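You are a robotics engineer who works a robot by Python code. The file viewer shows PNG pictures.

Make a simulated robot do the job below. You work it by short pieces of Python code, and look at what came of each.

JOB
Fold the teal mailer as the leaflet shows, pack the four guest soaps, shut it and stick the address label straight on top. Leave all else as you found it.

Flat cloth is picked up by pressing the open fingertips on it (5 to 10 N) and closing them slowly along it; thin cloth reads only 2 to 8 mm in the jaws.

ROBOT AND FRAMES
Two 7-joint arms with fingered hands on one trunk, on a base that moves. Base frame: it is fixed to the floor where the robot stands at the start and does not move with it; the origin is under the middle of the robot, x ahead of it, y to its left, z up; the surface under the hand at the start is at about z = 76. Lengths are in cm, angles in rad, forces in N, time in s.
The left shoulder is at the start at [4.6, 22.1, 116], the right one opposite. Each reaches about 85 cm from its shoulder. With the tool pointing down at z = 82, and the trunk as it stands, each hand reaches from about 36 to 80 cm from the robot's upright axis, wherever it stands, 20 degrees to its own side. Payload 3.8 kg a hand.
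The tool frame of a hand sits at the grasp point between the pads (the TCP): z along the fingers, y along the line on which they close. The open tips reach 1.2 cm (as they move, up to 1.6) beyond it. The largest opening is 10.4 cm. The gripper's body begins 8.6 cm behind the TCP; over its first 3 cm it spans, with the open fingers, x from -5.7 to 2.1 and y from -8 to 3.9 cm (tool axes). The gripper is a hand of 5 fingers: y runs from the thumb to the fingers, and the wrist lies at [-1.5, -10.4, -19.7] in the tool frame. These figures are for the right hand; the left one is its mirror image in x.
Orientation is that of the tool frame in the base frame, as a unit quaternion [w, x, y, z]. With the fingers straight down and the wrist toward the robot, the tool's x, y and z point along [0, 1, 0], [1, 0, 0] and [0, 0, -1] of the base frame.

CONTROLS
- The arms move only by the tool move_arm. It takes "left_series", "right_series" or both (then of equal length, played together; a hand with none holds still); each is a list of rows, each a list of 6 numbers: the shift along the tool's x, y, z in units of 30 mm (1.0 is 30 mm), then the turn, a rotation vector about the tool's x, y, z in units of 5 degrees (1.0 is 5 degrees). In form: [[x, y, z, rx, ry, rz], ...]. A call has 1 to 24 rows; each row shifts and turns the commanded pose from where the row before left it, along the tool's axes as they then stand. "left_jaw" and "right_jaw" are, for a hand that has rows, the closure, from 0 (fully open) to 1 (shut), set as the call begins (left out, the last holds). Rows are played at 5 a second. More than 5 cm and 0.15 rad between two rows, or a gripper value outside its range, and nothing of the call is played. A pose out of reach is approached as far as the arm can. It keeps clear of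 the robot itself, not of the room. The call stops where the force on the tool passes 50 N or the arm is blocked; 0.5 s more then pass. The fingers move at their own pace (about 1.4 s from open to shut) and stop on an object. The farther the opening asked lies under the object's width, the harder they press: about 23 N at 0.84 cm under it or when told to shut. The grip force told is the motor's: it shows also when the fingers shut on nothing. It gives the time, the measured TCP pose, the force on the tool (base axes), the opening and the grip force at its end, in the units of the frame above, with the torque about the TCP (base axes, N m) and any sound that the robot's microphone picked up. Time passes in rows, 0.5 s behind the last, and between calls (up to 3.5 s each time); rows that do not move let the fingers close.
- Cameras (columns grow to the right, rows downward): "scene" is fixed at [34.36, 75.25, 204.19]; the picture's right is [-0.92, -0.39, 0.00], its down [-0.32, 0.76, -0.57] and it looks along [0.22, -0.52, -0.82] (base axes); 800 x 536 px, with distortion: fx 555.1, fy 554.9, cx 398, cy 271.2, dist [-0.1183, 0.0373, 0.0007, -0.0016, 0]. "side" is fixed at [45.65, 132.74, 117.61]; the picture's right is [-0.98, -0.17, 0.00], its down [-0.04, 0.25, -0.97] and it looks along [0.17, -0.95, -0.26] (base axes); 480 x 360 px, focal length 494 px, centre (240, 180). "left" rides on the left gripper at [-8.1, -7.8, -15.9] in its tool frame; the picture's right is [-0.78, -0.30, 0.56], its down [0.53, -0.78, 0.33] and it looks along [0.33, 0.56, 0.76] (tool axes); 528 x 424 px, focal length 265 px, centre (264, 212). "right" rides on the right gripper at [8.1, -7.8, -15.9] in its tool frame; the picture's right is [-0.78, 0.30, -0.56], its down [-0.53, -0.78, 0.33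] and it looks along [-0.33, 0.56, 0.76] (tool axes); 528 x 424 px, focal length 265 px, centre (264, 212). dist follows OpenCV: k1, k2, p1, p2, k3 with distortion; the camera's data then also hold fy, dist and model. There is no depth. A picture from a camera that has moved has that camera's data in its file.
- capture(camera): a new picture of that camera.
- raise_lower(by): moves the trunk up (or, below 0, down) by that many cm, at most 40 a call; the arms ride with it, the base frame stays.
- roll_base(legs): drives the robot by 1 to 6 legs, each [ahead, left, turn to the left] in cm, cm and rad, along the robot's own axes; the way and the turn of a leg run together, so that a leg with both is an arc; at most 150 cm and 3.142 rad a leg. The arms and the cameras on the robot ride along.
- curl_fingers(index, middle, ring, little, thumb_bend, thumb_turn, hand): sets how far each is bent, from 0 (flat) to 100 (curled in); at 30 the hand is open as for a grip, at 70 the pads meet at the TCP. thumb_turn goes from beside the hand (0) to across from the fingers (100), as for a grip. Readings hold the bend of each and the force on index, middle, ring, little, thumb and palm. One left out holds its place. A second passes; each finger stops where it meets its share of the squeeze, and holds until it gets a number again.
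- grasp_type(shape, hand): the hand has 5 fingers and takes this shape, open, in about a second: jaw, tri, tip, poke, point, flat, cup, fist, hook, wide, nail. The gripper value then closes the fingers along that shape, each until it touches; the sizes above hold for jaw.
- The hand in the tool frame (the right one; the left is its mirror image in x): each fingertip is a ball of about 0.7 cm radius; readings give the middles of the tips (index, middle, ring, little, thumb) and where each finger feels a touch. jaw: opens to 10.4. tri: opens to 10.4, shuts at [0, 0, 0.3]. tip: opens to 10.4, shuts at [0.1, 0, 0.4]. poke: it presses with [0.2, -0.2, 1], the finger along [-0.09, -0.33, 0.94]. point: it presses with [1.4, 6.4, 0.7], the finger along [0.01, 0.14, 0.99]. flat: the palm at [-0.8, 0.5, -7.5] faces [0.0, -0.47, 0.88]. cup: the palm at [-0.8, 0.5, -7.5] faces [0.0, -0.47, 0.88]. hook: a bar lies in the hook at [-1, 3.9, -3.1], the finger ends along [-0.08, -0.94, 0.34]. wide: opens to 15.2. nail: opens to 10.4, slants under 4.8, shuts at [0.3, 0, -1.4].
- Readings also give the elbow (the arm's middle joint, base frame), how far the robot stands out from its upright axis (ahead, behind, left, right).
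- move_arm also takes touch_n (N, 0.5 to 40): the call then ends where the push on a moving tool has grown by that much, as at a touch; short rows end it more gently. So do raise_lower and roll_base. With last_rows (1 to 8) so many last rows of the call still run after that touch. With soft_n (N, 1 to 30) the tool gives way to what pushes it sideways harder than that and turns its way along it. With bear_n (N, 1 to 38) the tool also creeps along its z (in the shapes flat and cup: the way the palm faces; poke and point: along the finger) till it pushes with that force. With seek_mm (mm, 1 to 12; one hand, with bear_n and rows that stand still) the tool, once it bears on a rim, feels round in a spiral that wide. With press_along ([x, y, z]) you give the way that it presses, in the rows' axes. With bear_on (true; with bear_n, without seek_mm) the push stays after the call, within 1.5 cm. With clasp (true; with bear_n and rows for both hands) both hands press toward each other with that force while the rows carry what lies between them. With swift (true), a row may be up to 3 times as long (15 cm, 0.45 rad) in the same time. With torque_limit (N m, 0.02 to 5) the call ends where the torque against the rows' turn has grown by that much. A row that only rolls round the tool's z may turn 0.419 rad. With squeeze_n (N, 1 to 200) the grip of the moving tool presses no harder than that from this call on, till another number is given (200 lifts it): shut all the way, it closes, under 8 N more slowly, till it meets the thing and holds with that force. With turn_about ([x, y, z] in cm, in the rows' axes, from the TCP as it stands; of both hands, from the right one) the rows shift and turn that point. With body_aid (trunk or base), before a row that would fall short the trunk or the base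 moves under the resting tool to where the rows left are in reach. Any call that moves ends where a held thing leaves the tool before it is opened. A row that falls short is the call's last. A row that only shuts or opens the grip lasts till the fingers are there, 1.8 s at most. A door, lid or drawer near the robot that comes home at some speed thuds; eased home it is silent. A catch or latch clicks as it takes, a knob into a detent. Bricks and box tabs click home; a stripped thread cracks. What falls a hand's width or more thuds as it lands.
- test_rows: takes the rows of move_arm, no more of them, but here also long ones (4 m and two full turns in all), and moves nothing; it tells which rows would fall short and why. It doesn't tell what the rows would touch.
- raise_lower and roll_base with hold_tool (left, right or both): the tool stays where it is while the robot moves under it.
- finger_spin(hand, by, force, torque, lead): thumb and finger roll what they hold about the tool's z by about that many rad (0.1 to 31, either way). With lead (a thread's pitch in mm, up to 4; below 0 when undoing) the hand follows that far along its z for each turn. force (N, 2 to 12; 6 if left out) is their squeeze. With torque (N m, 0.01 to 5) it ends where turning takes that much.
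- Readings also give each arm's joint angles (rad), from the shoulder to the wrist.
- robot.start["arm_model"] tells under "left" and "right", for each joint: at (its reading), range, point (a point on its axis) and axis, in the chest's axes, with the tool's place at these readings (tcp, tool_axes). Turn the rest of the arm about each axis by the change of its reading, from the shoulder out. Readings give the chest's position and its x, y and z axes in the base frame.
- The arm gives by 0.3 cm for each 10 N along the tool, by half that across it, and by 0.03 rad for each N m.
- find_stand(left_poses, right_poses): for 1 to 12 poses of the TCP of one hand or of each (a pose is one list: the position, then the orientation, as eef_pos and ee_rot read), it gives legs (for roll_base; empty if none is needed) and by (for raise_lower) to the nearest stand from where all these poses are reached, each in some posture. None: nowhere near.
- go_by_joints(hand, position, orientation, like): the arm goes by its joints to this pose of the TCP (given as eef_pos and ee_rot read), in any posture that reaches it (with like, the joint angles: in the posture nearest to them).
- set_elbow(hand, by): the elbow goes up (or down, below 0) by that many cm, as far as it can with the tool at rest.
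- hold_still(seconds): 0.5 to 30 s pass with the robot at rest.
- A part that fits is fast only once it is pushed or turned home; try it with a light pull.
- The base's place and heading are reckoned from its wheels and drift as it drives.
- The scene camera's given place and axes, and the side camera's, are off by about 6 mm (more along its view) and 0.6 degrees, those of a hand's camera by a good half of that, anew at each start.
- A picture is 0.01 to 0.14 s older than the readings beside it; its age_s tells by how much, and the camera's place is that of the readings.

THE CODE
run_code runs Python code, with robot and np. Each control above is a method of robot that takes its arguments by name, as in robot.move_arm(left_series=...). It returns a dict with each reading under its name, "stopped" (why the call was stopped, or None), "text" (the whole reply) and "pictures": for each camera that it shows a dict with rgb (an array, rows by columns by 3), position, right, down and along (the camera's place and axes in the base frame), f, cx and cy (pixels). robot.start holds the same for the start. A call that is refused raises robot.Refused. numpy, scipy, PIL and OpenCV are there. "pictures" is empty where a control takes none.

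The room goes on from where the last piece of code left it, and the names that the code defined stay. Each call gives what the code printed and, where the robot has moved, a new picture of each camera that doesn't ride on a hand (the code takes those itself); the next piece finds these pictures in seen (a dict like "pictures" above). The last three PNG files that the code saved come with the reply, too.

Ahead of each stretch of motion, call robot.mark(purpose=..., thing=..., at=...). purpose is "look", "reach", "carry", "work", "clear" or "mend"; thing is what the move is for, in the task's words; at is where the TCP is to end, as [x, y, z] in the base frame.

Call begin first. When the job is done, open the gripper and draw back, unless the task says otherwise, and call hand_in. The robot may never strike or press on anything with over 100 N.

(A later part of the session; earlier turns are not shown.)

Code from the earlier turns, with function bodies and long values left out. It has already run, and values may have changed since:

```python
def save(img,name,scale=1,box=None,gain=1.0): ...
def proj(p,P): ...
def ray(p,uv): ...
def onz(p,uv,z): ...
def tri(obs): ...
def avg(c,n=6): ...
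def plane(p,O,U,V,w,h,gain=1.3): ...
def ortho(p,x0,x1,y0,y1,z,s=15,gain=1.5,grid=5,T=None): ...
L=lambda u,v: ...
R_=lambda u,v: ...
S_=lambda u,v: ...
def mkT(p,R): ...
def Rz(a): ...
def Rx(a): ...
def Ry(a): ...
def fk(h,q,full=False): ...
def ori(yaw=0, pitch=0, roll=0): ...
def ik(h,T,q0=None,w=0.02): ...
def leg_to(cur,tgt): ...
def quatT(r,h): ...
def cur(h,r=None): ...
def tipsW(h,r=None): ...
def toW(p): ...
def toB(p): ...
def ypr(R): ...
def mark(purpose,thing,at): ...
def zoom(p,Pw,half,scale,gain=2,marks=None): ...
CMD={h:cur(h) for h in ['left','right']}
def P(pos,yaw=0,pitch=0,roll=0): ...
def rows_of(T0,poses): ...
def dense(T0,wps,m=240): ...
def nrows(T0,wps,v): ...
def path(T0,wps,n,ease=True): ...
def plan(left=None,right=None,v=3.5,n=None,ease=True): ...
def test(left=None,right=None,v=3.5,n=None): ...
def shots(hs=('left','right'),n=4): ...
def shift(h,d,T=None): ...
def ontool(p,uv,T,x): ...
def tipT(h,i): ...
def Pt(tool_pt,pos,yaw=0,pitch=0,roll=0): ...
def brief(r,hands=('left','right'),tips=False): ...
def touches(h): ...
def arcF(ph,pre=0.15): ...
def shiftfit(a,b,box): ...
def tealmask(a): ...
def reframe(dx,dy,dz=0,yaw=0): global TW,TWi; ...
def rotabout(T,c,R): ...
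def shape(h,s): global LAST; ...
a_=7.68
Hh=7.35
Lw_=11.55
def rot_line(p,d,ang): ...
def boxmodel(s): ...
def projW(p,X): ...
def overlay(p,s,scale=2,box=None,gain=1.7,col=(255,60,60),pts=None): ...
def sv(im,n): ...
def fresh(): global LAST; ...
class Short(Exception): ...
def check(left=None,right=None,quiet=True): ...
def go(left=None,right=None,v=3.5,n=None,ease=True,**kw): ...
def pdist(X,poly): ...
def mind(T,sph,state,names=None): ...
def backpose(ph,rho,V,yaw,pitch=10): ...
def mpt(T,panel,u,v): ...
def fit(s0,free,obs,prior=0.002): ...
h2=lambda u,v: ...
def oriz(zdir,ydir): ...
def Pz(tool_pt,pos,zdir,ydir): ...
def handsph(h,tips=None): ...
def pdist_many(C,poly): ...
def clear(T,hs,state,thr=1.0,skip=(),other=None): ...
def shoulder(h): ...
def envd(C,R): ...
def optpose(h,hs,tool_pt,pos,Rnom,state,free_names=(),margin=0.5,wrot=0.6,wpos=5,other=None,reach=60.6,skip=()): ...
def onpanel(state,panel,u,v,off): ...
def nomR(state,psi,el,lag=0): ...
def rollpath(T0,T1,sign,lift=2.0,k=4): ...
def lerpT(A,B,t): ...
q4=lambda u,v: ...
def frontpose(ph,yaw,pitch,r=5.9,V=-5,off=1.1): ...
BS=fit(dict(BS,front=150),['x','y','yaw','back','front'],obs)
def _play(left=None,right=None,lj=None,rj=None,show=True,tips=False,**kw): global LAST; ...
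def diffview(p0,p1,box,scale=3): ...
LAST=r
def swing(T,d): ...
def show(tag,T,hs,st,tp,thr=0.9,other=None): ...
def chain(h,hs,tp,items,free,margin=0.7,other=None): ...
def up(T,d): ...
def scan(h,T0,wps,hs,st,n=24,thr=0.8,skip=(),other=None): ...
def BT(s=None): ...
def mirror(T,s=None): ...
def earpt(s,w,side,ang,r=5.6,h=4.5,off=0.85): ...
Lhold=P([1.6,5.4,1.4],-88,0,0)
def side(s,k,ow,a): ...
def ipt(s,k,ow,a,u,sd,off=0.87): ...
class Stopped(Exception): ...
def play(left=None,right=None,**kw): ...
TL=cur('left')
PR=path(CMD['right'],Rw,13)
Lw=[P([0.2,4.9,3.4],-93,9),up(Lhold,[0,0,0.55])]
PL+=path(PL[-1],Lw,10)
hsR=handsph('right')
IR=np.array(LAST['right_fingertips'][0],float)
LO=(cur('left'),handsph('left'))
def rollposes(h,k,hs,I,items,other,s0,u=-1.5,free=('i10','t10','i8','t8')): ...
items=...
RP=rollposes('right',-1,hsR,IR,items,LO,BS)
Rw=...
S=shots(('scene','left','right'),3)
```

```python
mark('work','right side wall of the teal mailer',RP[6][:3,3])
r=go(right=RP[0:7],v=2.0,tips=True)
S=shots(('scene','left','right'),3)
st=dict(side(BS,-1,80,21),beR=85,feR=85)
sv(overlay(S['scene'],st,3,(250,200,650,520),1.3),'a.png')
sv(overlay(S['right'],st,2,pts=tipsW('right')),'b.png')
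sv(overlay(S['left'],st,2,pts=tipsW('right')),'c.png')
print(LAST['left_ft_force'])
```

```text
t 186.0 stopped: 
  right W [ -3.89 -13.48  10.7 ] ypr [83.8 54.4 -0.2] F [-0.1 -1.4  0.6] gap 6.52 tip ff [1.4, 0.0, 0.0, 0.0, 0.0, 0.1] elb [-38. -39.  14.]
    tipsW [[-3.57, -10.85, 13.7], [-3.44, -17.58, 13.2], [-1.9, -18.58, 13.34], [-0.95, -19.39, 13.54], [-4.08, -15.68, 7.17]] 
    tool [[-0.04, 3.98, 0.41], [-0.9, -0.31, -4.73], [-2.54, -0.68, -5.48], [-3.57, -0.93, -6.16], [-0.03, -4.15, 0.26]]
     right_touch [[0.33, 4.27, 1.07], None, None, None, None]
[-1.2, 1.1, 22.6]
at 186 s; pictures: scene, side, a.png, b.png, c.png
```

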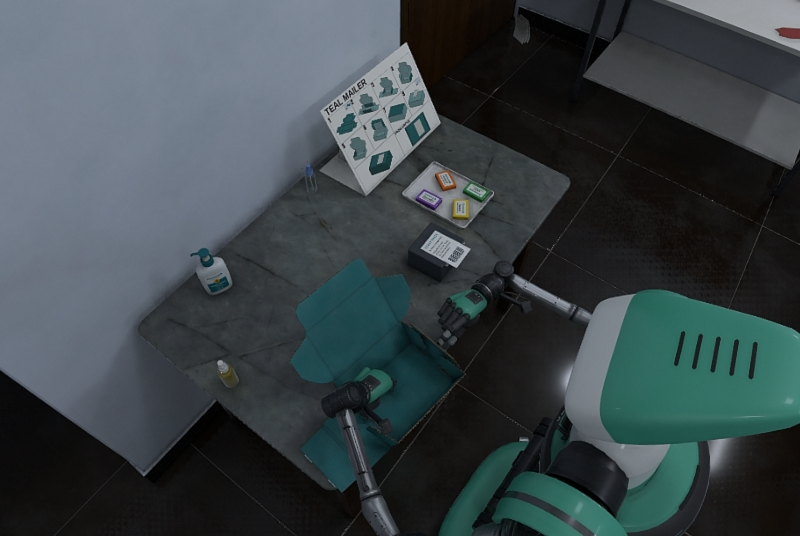

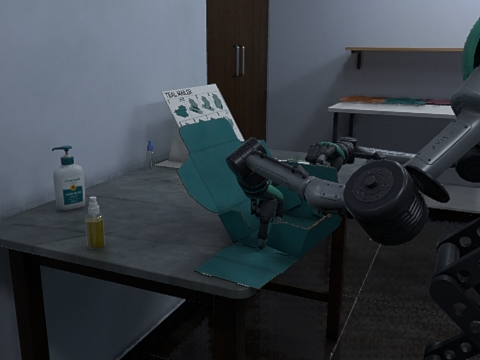

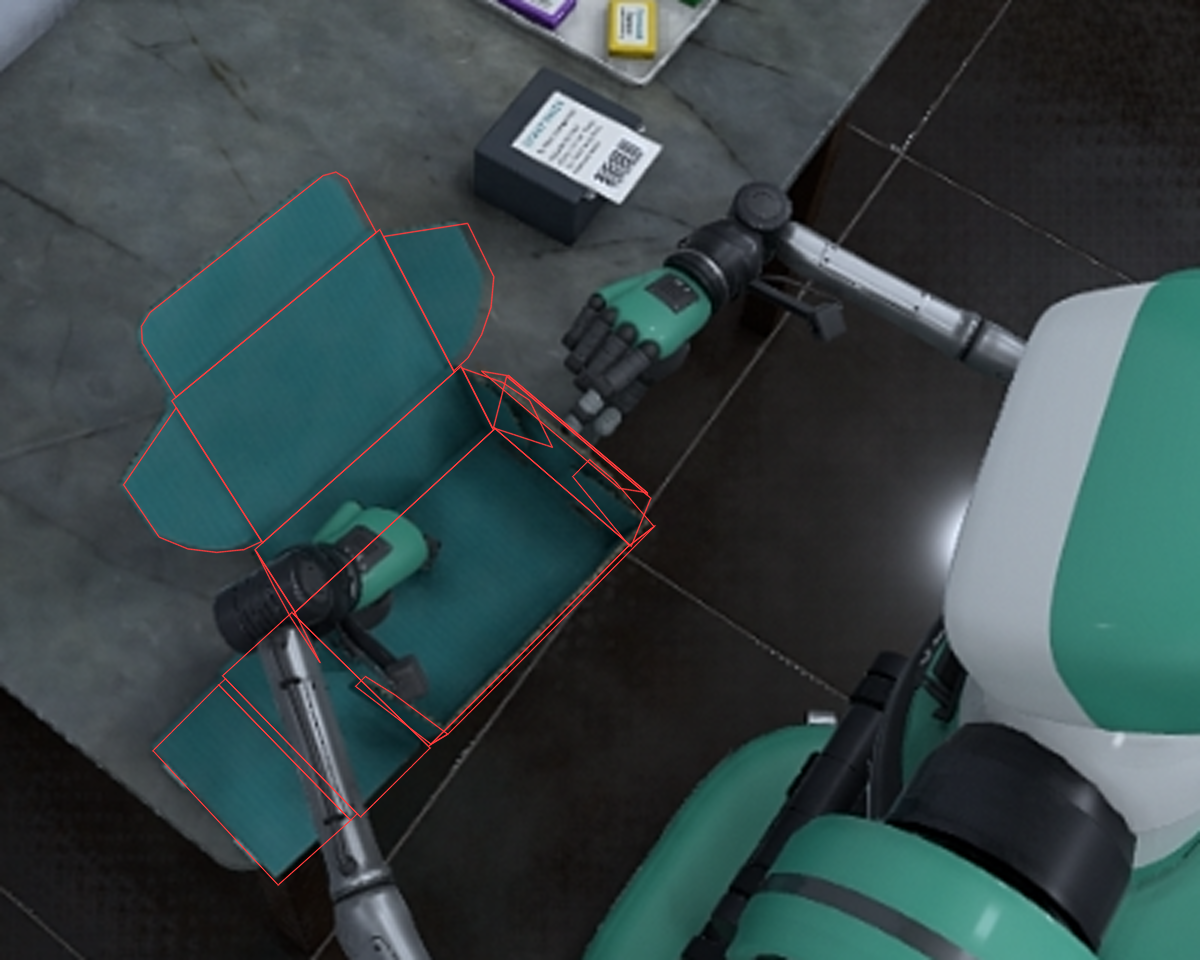

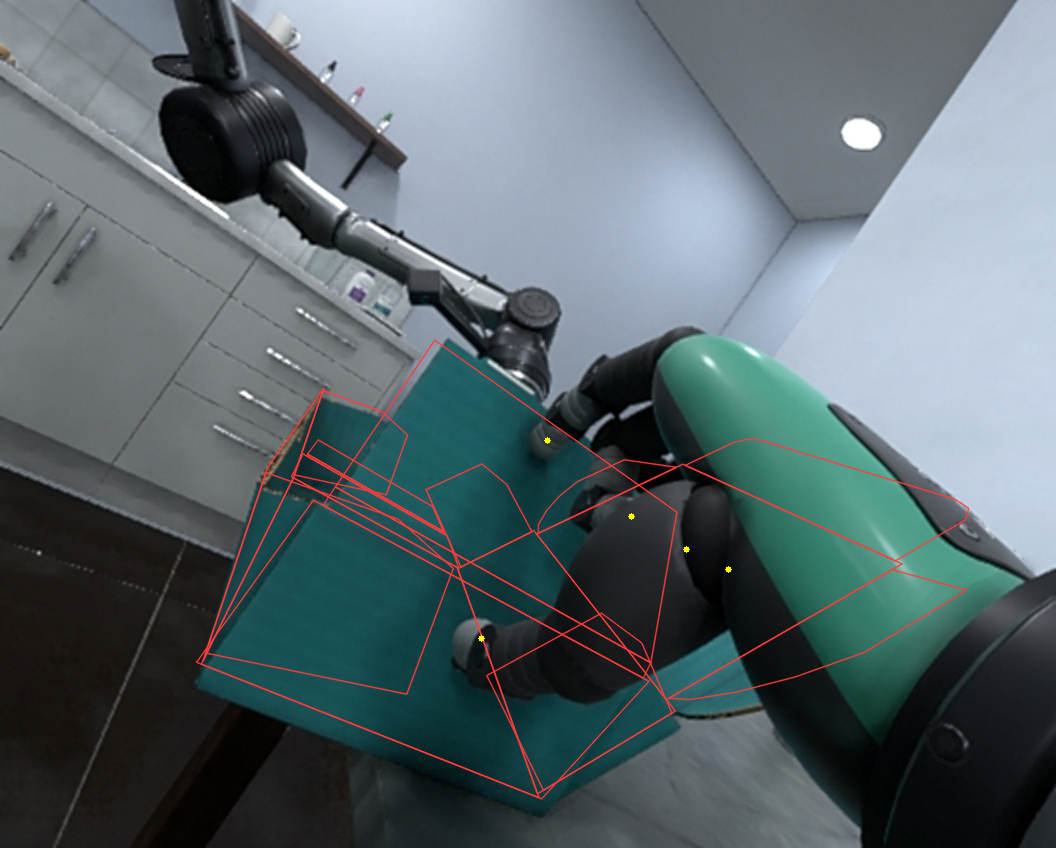

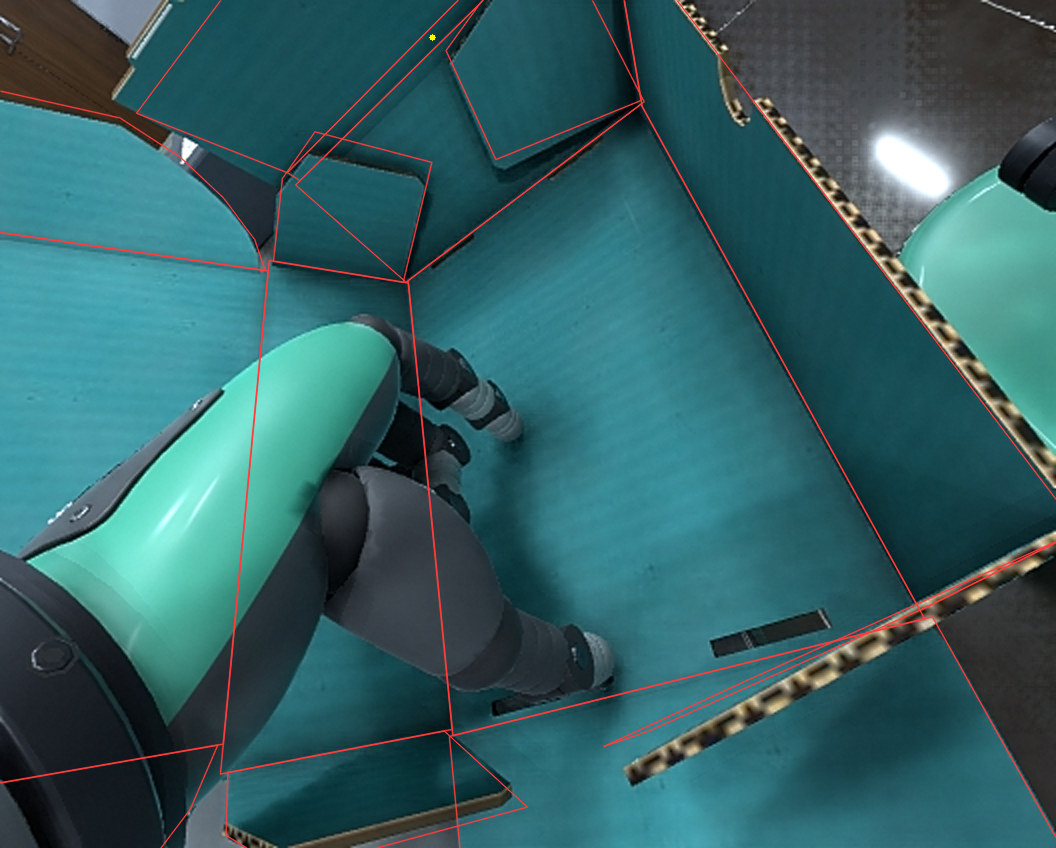

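```python
sv(overlay(S['right'],None,5,(80,150,300,350),2.5),'b.png')
sv(overlay(S['left'],None,4,(30,0,340,160),2.0),'c.png')
```

```text
at 186 s; pictures: b.png, c.png
```

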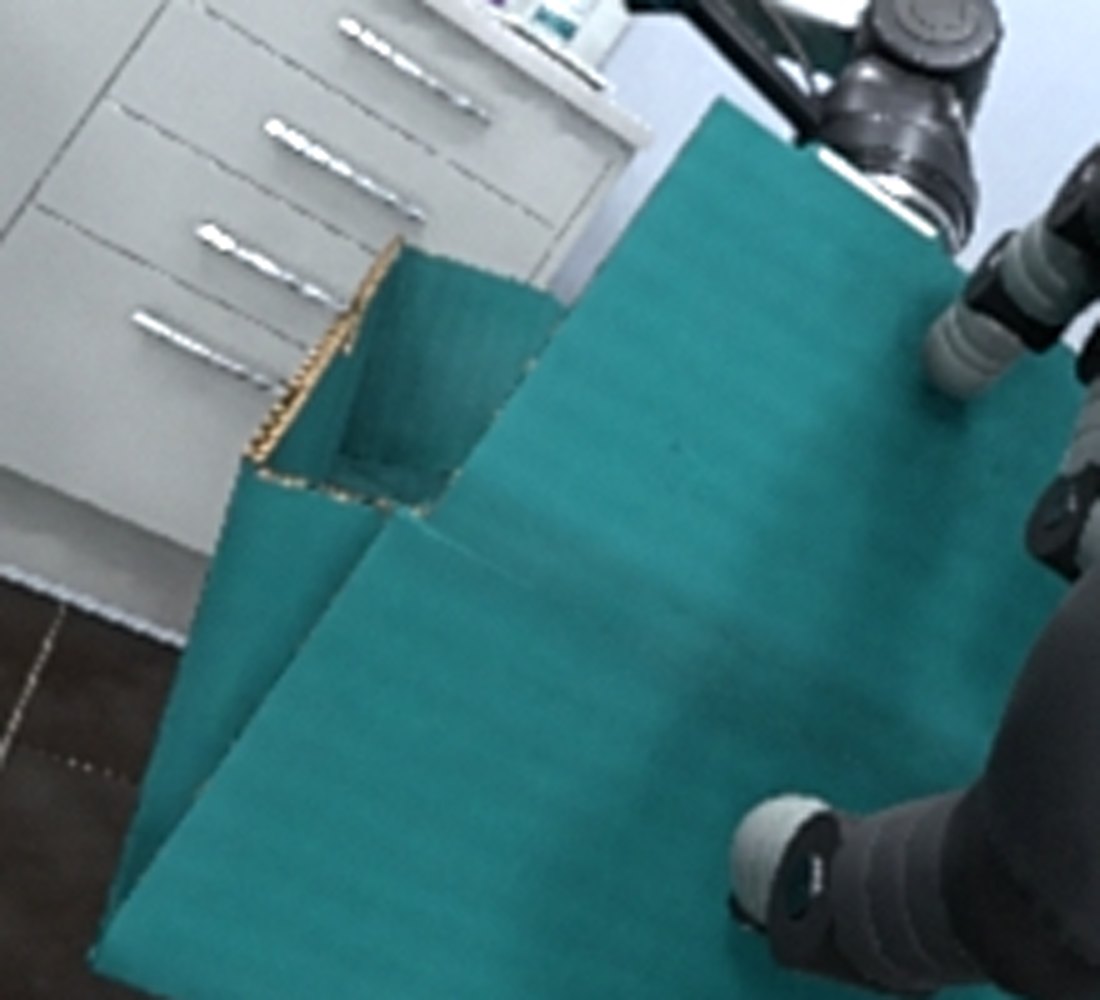

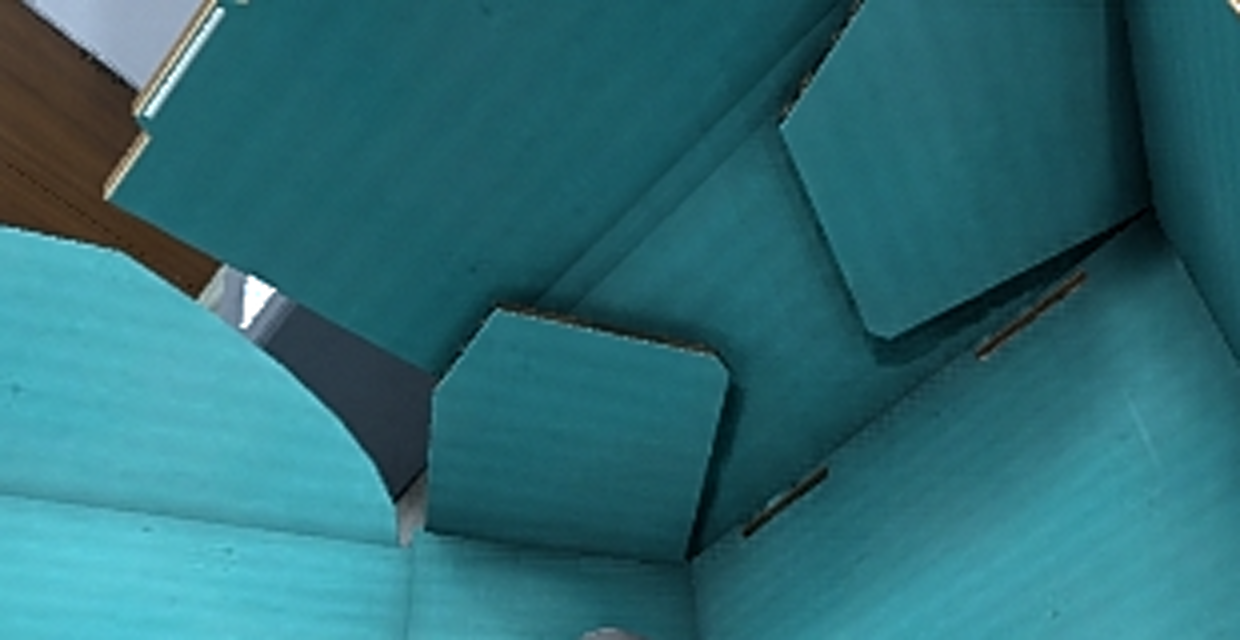

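```python
z5=lambda u,v,s=5,o=(80,150):(o[0]+u/s,o[1]+v/s)
pr=S['right']; pl=S['left']
obs=[(pr,('owR',-7.85,-19.2),z5(395,513)),(pr,('owR',-7.85,-11.75),z5(92,962)),(pr,('iwR',-7.15,-27.0),z5(722,97)),(pr,('owR',7.85,-11.75),h2(540,813)),
     (pr,('front',-a_-Hh,-Lw_),z5(250,458)),(pr,('front',-a_-Hh,Lw_),z5(400,240))]
s1=fit(st,['owR','spR','iwR','x','y','z','front'],obs,prior=0.02)
z4=lambda u,v:z5(u,v,4,(30,0))
obs=[(pl,('iwR',7.15,-27.0),z4(106,196)),(pl,('floor',a_,-11.75),z4(692,556)),(pl,('floor',-a_,-11.75),z4(1152,208)),(pl,('back',a_+Hh,-Lw_),z4(410,540)),
     (pl,('beR',a_+5.6,-18.85),z4(498,308)),(pl,('beR',a_+6.85,-16.3),z4(435,393)),(pl,('feR',-a_-5.6,-18.85),z4(781,126))]
s2=fit(st,['owR','spR','iwR','x','y','z','back','beR','feR'],obs,prior=0.02)
for s_ in (s1,s2): print(np.linalg.inv(boxmodel(s_)[1]['iwR'])@np.r_[tipsW('right')[0],1])
```

```text
{'owR': 89.8, 'spR': 8.51, 'iwR': 8.05, 'x': -0.78, 'y': -0.51, 'z': -0.34, 'front': 73.07} res [0.2 1.7 0.1 0.6 0.9 0.1]
{'owR': 90.38, 'spR': 10.19, 'iwR': 9.77, 'x': -1.02, 'y': -0.51, 'z': 0.19, 'back': 55.4, 'beR': 96.62, 'feR': 93.08} res [0.  1.2 1.3 3.  1.1 0.5 1.8]
[ -1.63749741 -25.72203079  -0.58184068   1.        ]
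[ -1.39211964 -25.15288334  -0.86229245   1.        ]
at 186 s; pictures: none, as the robot has not moved
```

```python
BS.update(back=56,front=74,beR=92,feR=92)
items=[(90,15,5.4,.87,(83.7,53,0)),(90,22,5.35,.87,(83.7,48,0)),(90,30,5.3,.87,(83.7,41,0)),(90,38,5.3,.87,(83.7,35,0)),(90,46,5.3,.87,(83.7,31,0))]
RP2=rollposes('right',-1,hsR,IR,items,LO,BS)
mark('work','right inner wall of the teal mailer',RP2[-1][:3,3])
r=go(right=RP2,v=1.3,tips=True)
S=shots(('scene','left','right'),3)
st=dict(side(BS,-1,90,46))
sv(overlay(S['scene'],st,3,(250,200,650,520),1.3),'a.png')
sv(overlay(S['right'],st,2,pts=tipsW('right')),'b.png')
sv(overlay(S['left'],st,2,pts=tipsW('right')),'c.png')
print(LAST['left_ft_force'])
```

```text
90 15 idx [-1.5 -9.6 13.2] th [ -1.5 -14.6   6.8] [84. 53.  0.] {'iwR': 'i10 0.0'}
90 22 idx [-1.5 -8.4 12.6] th [ -1.5 -13.9   6.6] [84. 48.  0.] {'iwR': 'i10 0.0'}
90 30 idx [-1.5 -7.2 11.5] th [ -1.5 -13.5   6.2] [84. 41.  0.] {'owR': 't10 0.8', 'iwR': 'i10 0.0'}
90 38 idx [-1.5 -6.4 10.1] th [ -1.5 -13.1   5.6] [84. 35.  0.] {'owR': 't10 0.5', 'iwR': 'i10 0.0'}
90 46 idx [-1.5 -5.9  8.6] th [ -1.5 -13.    4.6] [84. 31.  0.] {'feR': 't10 0.8', 'owR': 't10 0.3', 'iwR': 'i10 0.0'}
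   (right off plan by 0.62)
t 188.9 stopped: 
  right W [-3.56 -9.73  7.9 ] ypr [83.8 31.9 -0.1] F [-2.  -2.8  9.2] gap 6.96 tip ff [9.9, 0.0, 0.0, 0.1, 0.0, 0.0] elb [-35. -40.  16.]
    tipsW [[-3.16, -5.94, 9.77], [-2.97, -12.58, 11.75], [-1.42, -13.46, 12.2], [-0.46, -14.14, 12.64], [-3.9, -13.1, 5.49]] 
    tool [[0.01, 4.23, 0.43], [-0.9, -0.31, -4.73], [-2.54, -0.68, -5.48], [-3.57, -0.93, -6.16], [-0.03, -4.15, 0.26]]
     right_touch [[0.27, 4.54, 1.09], None, None, None, None]
[-0.9, 0.7, 23.0]
at 189 s; pictures: scene, side, a.png, b.png, c.png
```

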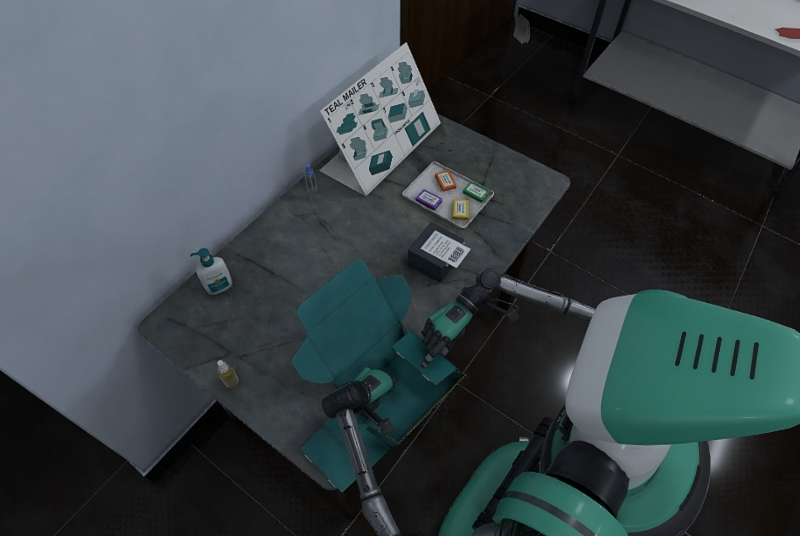

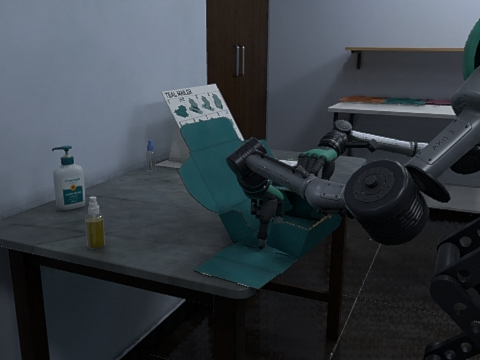

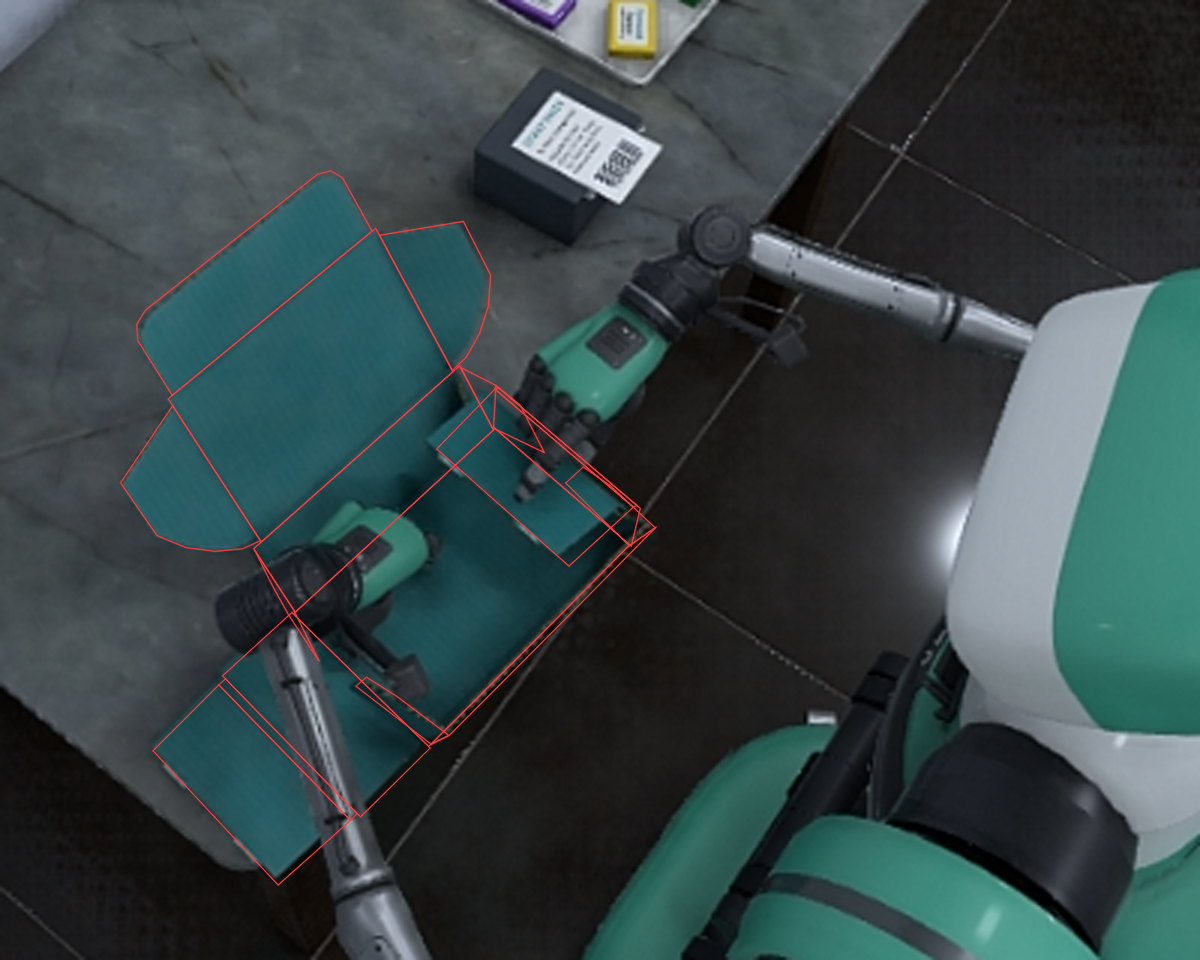

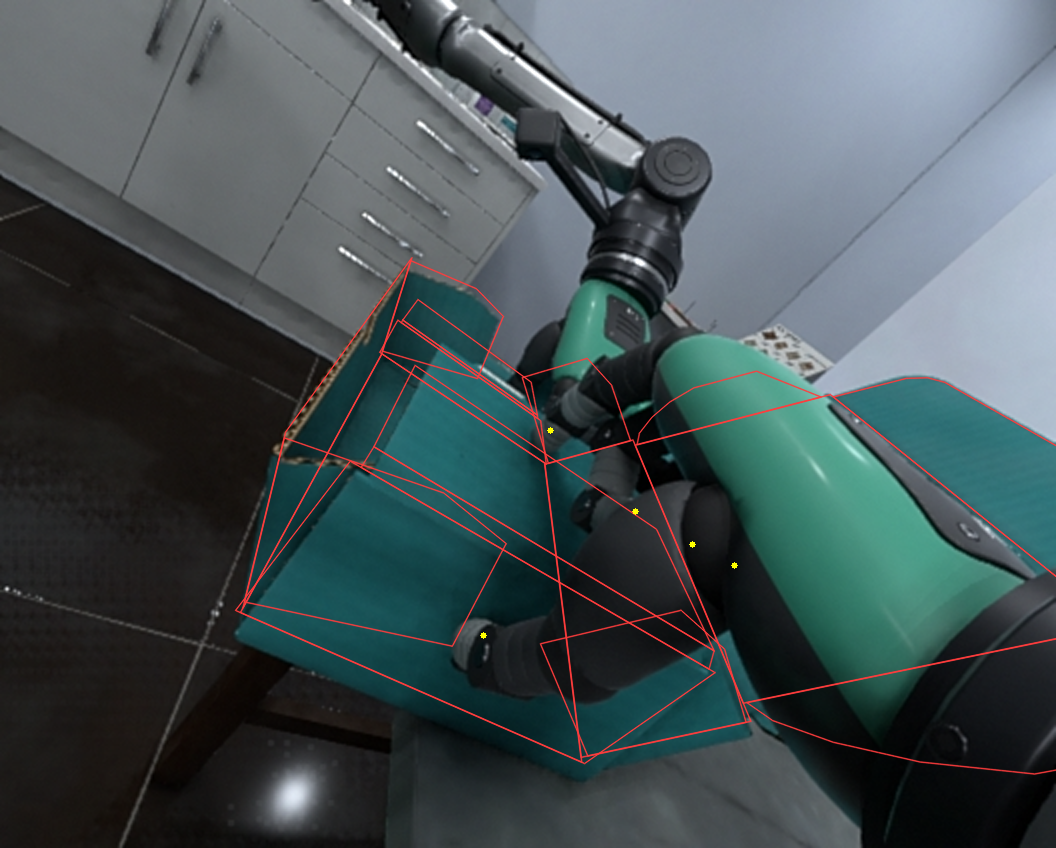

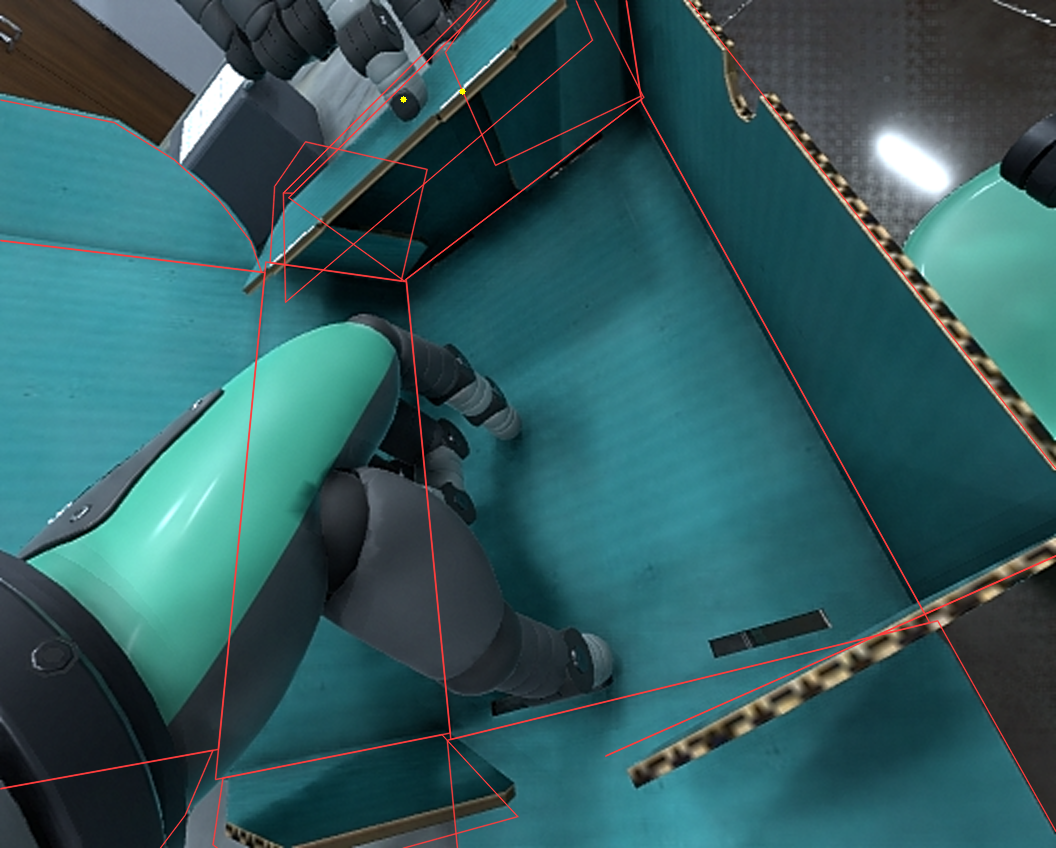

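```python
S['left']=avg('left',10)
sv(overlay(S['left'],None,5,(100,0,340,170),3.5),'c.png')
sv(overlay(S['right'],None,5,(100,120,320,340),2.5),'b.png')
sv(overlay(S['scene'],None,10,(380,305,480,395),2.2),'a.png')
```

```text
at 189 s; pictures: c.png, b.png, a.png
```

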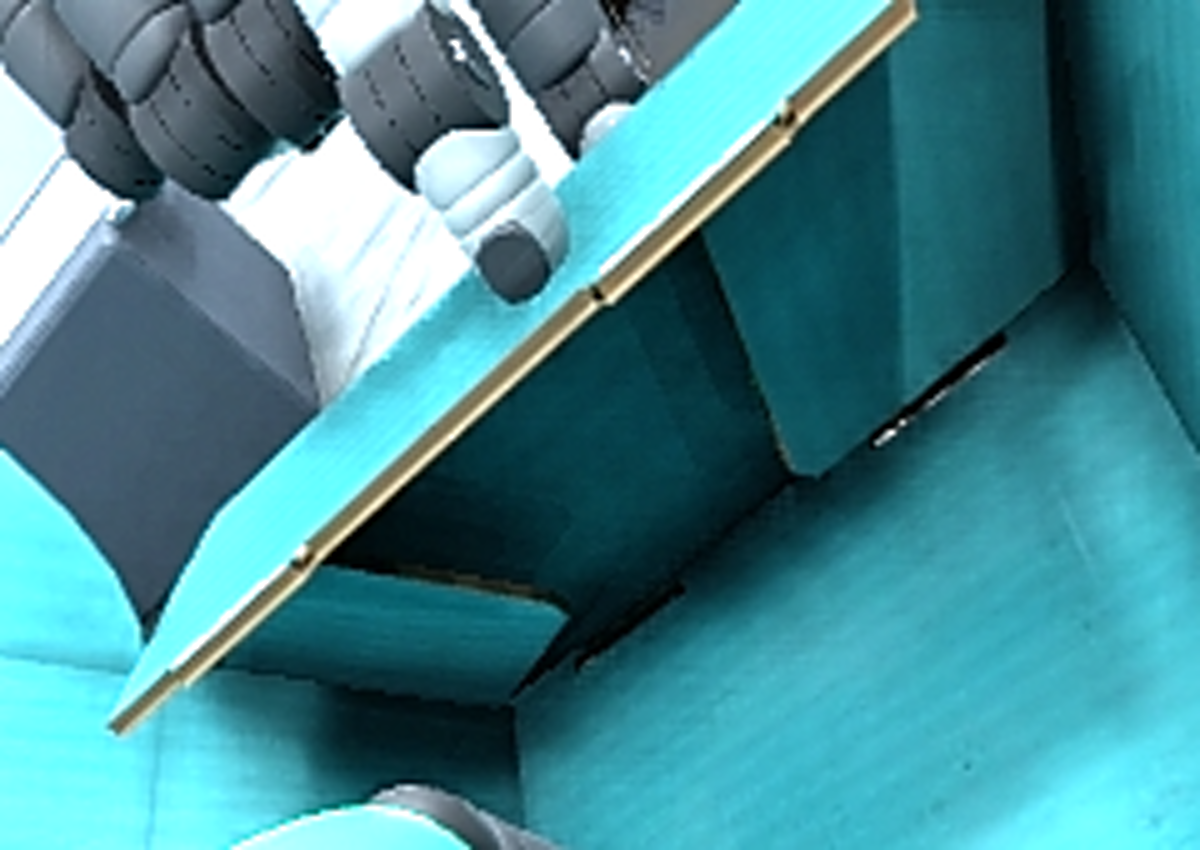

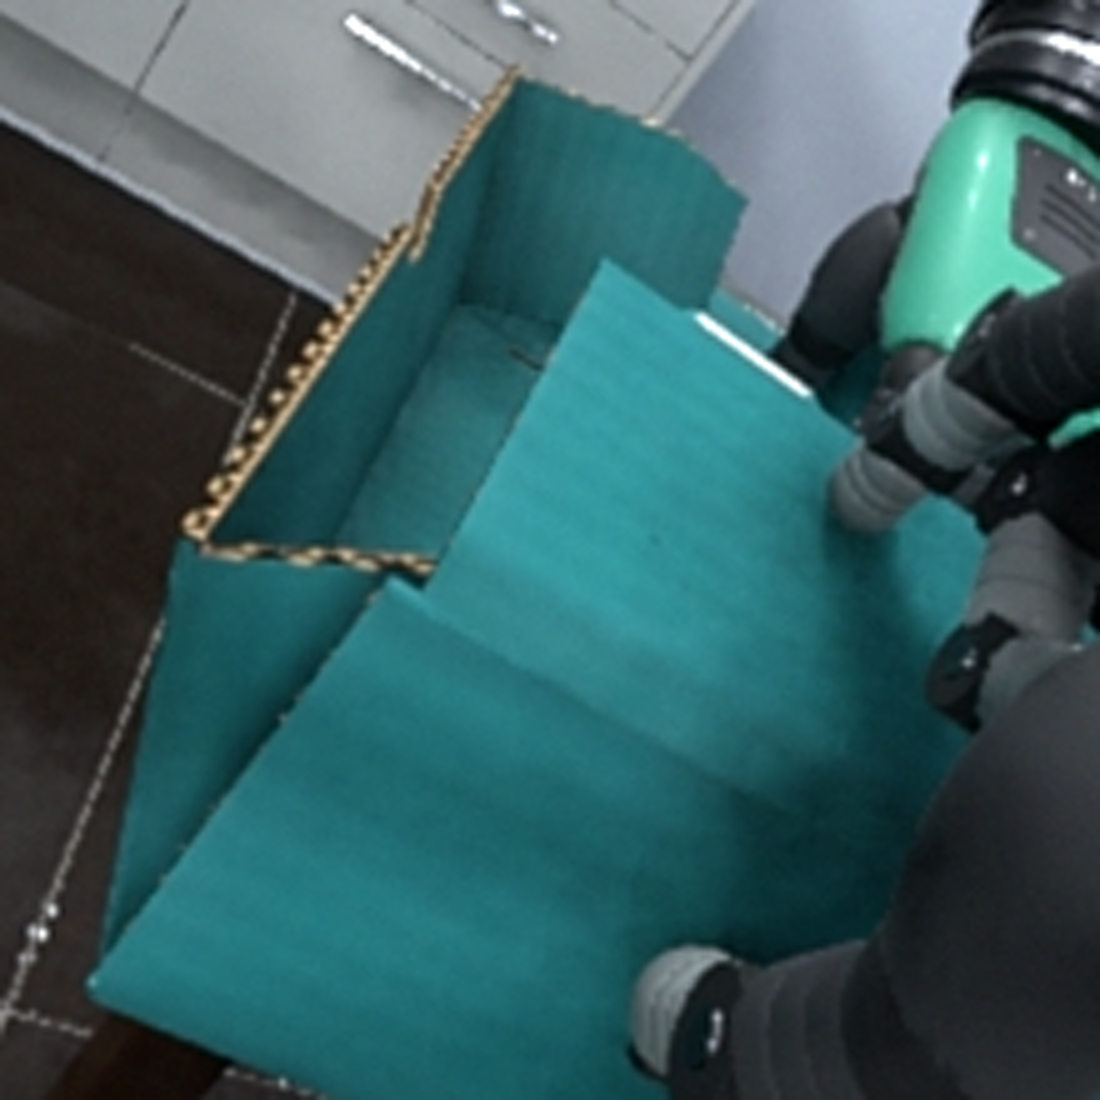

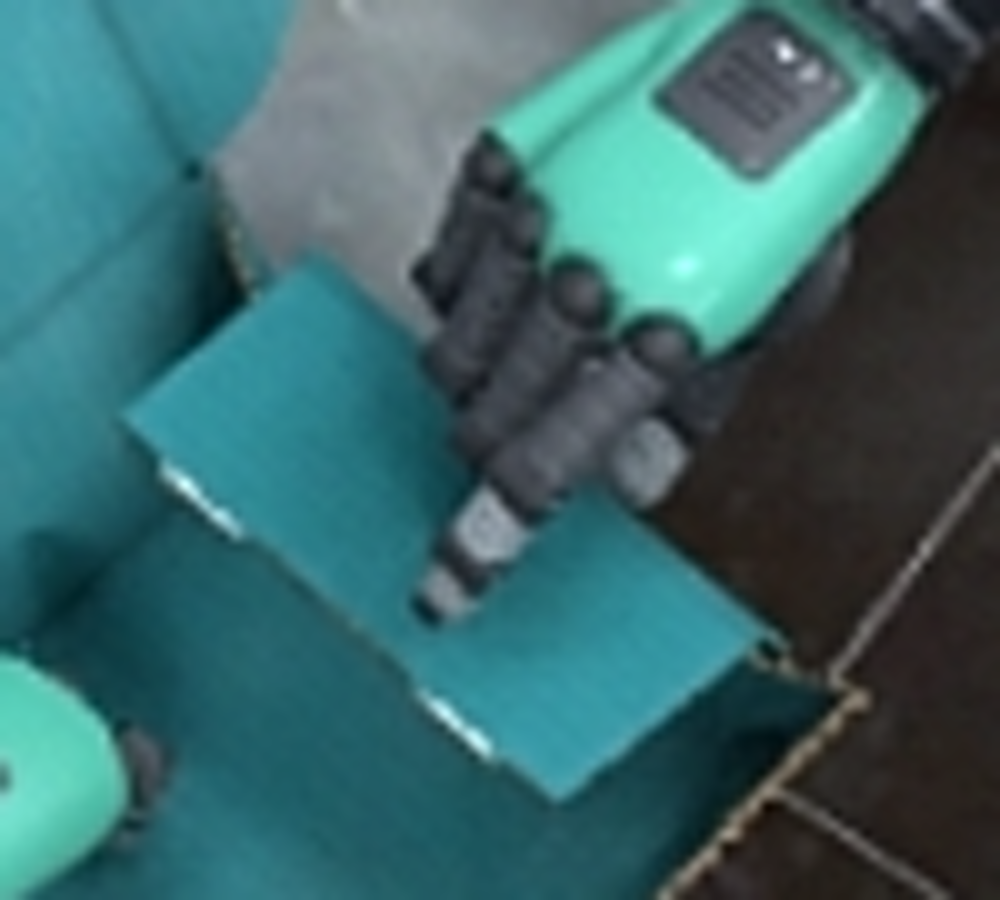

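```python
pl=S['left']; zl=lambda u,v:z5(u,v,5,(100,0))
obs=[(pl,('iwR',7.15,-27.0),zl(114,728)),(pl,('iwR',-7.15,-27.0),zl(913,10)),(pl,('floor',a_,-11.75),zl(515,703)),(pl,('floor',-a_,-11.75),zl(1087,258)),
     (pl,('beR',a_+.45,-18.8),zl(563,610)),(pl,('feR',-a_-.45,-18.8),zl(802,472)),(pl,('back',a_+Hh,-Lw_),zl(160,672)),
     (pl,('beL',a_+.45,18.8),h2(513,790)),(pl,('feL',-a_-5.6,18.85),h2(633,778)),(pl,('floor',a_,11.75),h2(455,740)),(pl,('owR',7.5,-19.9),zl(213,515))]
s2=fit(st,['owR','spR','iwR','x','y','z','yaw','back','beR','feR','beL','feL'],obs,prior=0.02)
print(np.linalg.inv(boxmodel(s2)[1]['iwR'])@np.r_[tipsW('right')[0],1])
sv(overlay(pl,s2,2,pts=tipsW('right')),'c.png')
sv(overlay(S['side'],s2,5,(180,170,360,290),2.2),'b.png')
for k in ('beR','feR','beL','spR'): print(k,(boxmodel(s2)[0][k]).round(1).tolist())
```

```text
{'owR': 98.83, 'spR': -2.07, 'iwR': 72.9, 'x': -1.08, 'y': -0.52, 'z': 0.05, 'yaw': -5.51, 'back': 55.02, 'beR': 123.03, 'feR': 115.36, 'beL': 75.27, 'feL': 75.42} res [1.7 1.9 0.6 0.8 0.9 3.5 1.4 0.3 0.6 1.6 2. ]
[ -1.5489475  -25.02517098  -0.60079557   1.        ]
Traceback (most recent call last):
  File "code98", line 9, in <module>
    sv(overlay(S['side'],s2,5,(180,170,360,290),2.2),'b.png')
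               ~^^^^^^^^
KeyError: 'side'
at 189 s; pictures: c.png
```

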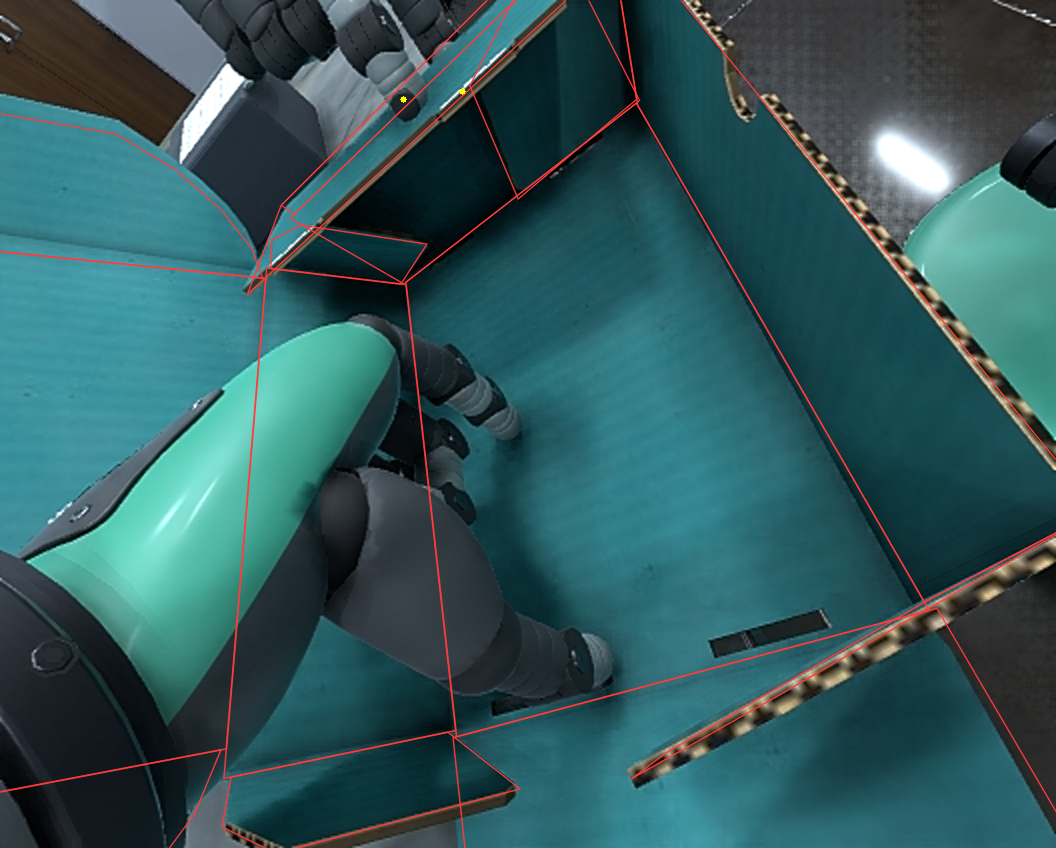

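```python
BS.update(x=-1.08,y=-0.45,z=0.15,yaw=-6.0,back=55.5,beL=75,feL=75)
def bp(u,v,z,s=None): return (BT(s)@[u,v,z,1])[:3]
def bd(d,s=None): return BT(s)[:3,:3]@np.array(d,float)
def inbox(p,s=None): return (np.linalg.inv(BT(s))@np.r_[p,1])[:3]
print(CMD['right'][:3,3],cur('right')[:3,3])
mark('mend','right inner wall of the teal mailer',CMD['right'][:3,3]+bd([0,-1.3,0.75]))
r=go(right=[up(CMD['right'],bd([0,-1.3,0.75]))],n=4,tips=True)
S=shots(('left','right'),4)
st=dict(BS,owR=90,spR=20,iwR=55,beR=112,feR=98)
sv(overlay(S['left'],st,2,pts=tipsW('right'),gain=2.3),'c.png'); sv(overlay(S['right'],None,5,(100,120,320,340),2.5),'b.png')
hsL=handsph('left')
Lw=[P(bp(2.0,6.3,3.6),-90,0,-3),P(bp(1.3,7.8,6.4),-92,0,-6),P(bp(0.9,12.6,7.2),-94,0,-10)]
scan('left',cur('left'),Lw,hsL,st,n=12,thr=0.7)
print(ypr(Lw[-1][:3,:3]),(Lw[-1]@[1.5,-10.4,-19.7,1]).round(1))
```

```text
[-3.6880773  -9.67828246  7.29987704] [-3.56230759 -9.73490134  7.9       ]
t 190.3 stopped: 
  right W [ -3.75 -10.98   8.12] ypr [83.7 31.3  0. ] F [1.  0.3 2.3] gap 6.2 tip ff [2.7, 0.0, 0.1, 0.1, 0.0, 0.1] elb [-35. -41.  16.]
    tipsW [[-3.34, -7.72, 9.67], [-3.15, -13.78, 12.0], [-1.6, -14.66, 12.45], [-0.64, -15.34, 12.9], [-4.1, -14.37, 5.74]] 
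    tool [[-0.05, 3.61, 0.38], [-0.9, -0.31, -4.73], [-2.54, -0.68, -5.48], [-3.57, -0.93, -6.16], [-0.03, -4.15, 0.26]]
     right_touch [[0.26, 3.9, 1.18], None, None, None, None]
[-94.  -0. -10.] [ 6.7 22.  26.6  1. ]
at 190 s; pictures: scene, side, c.png, b.png
```

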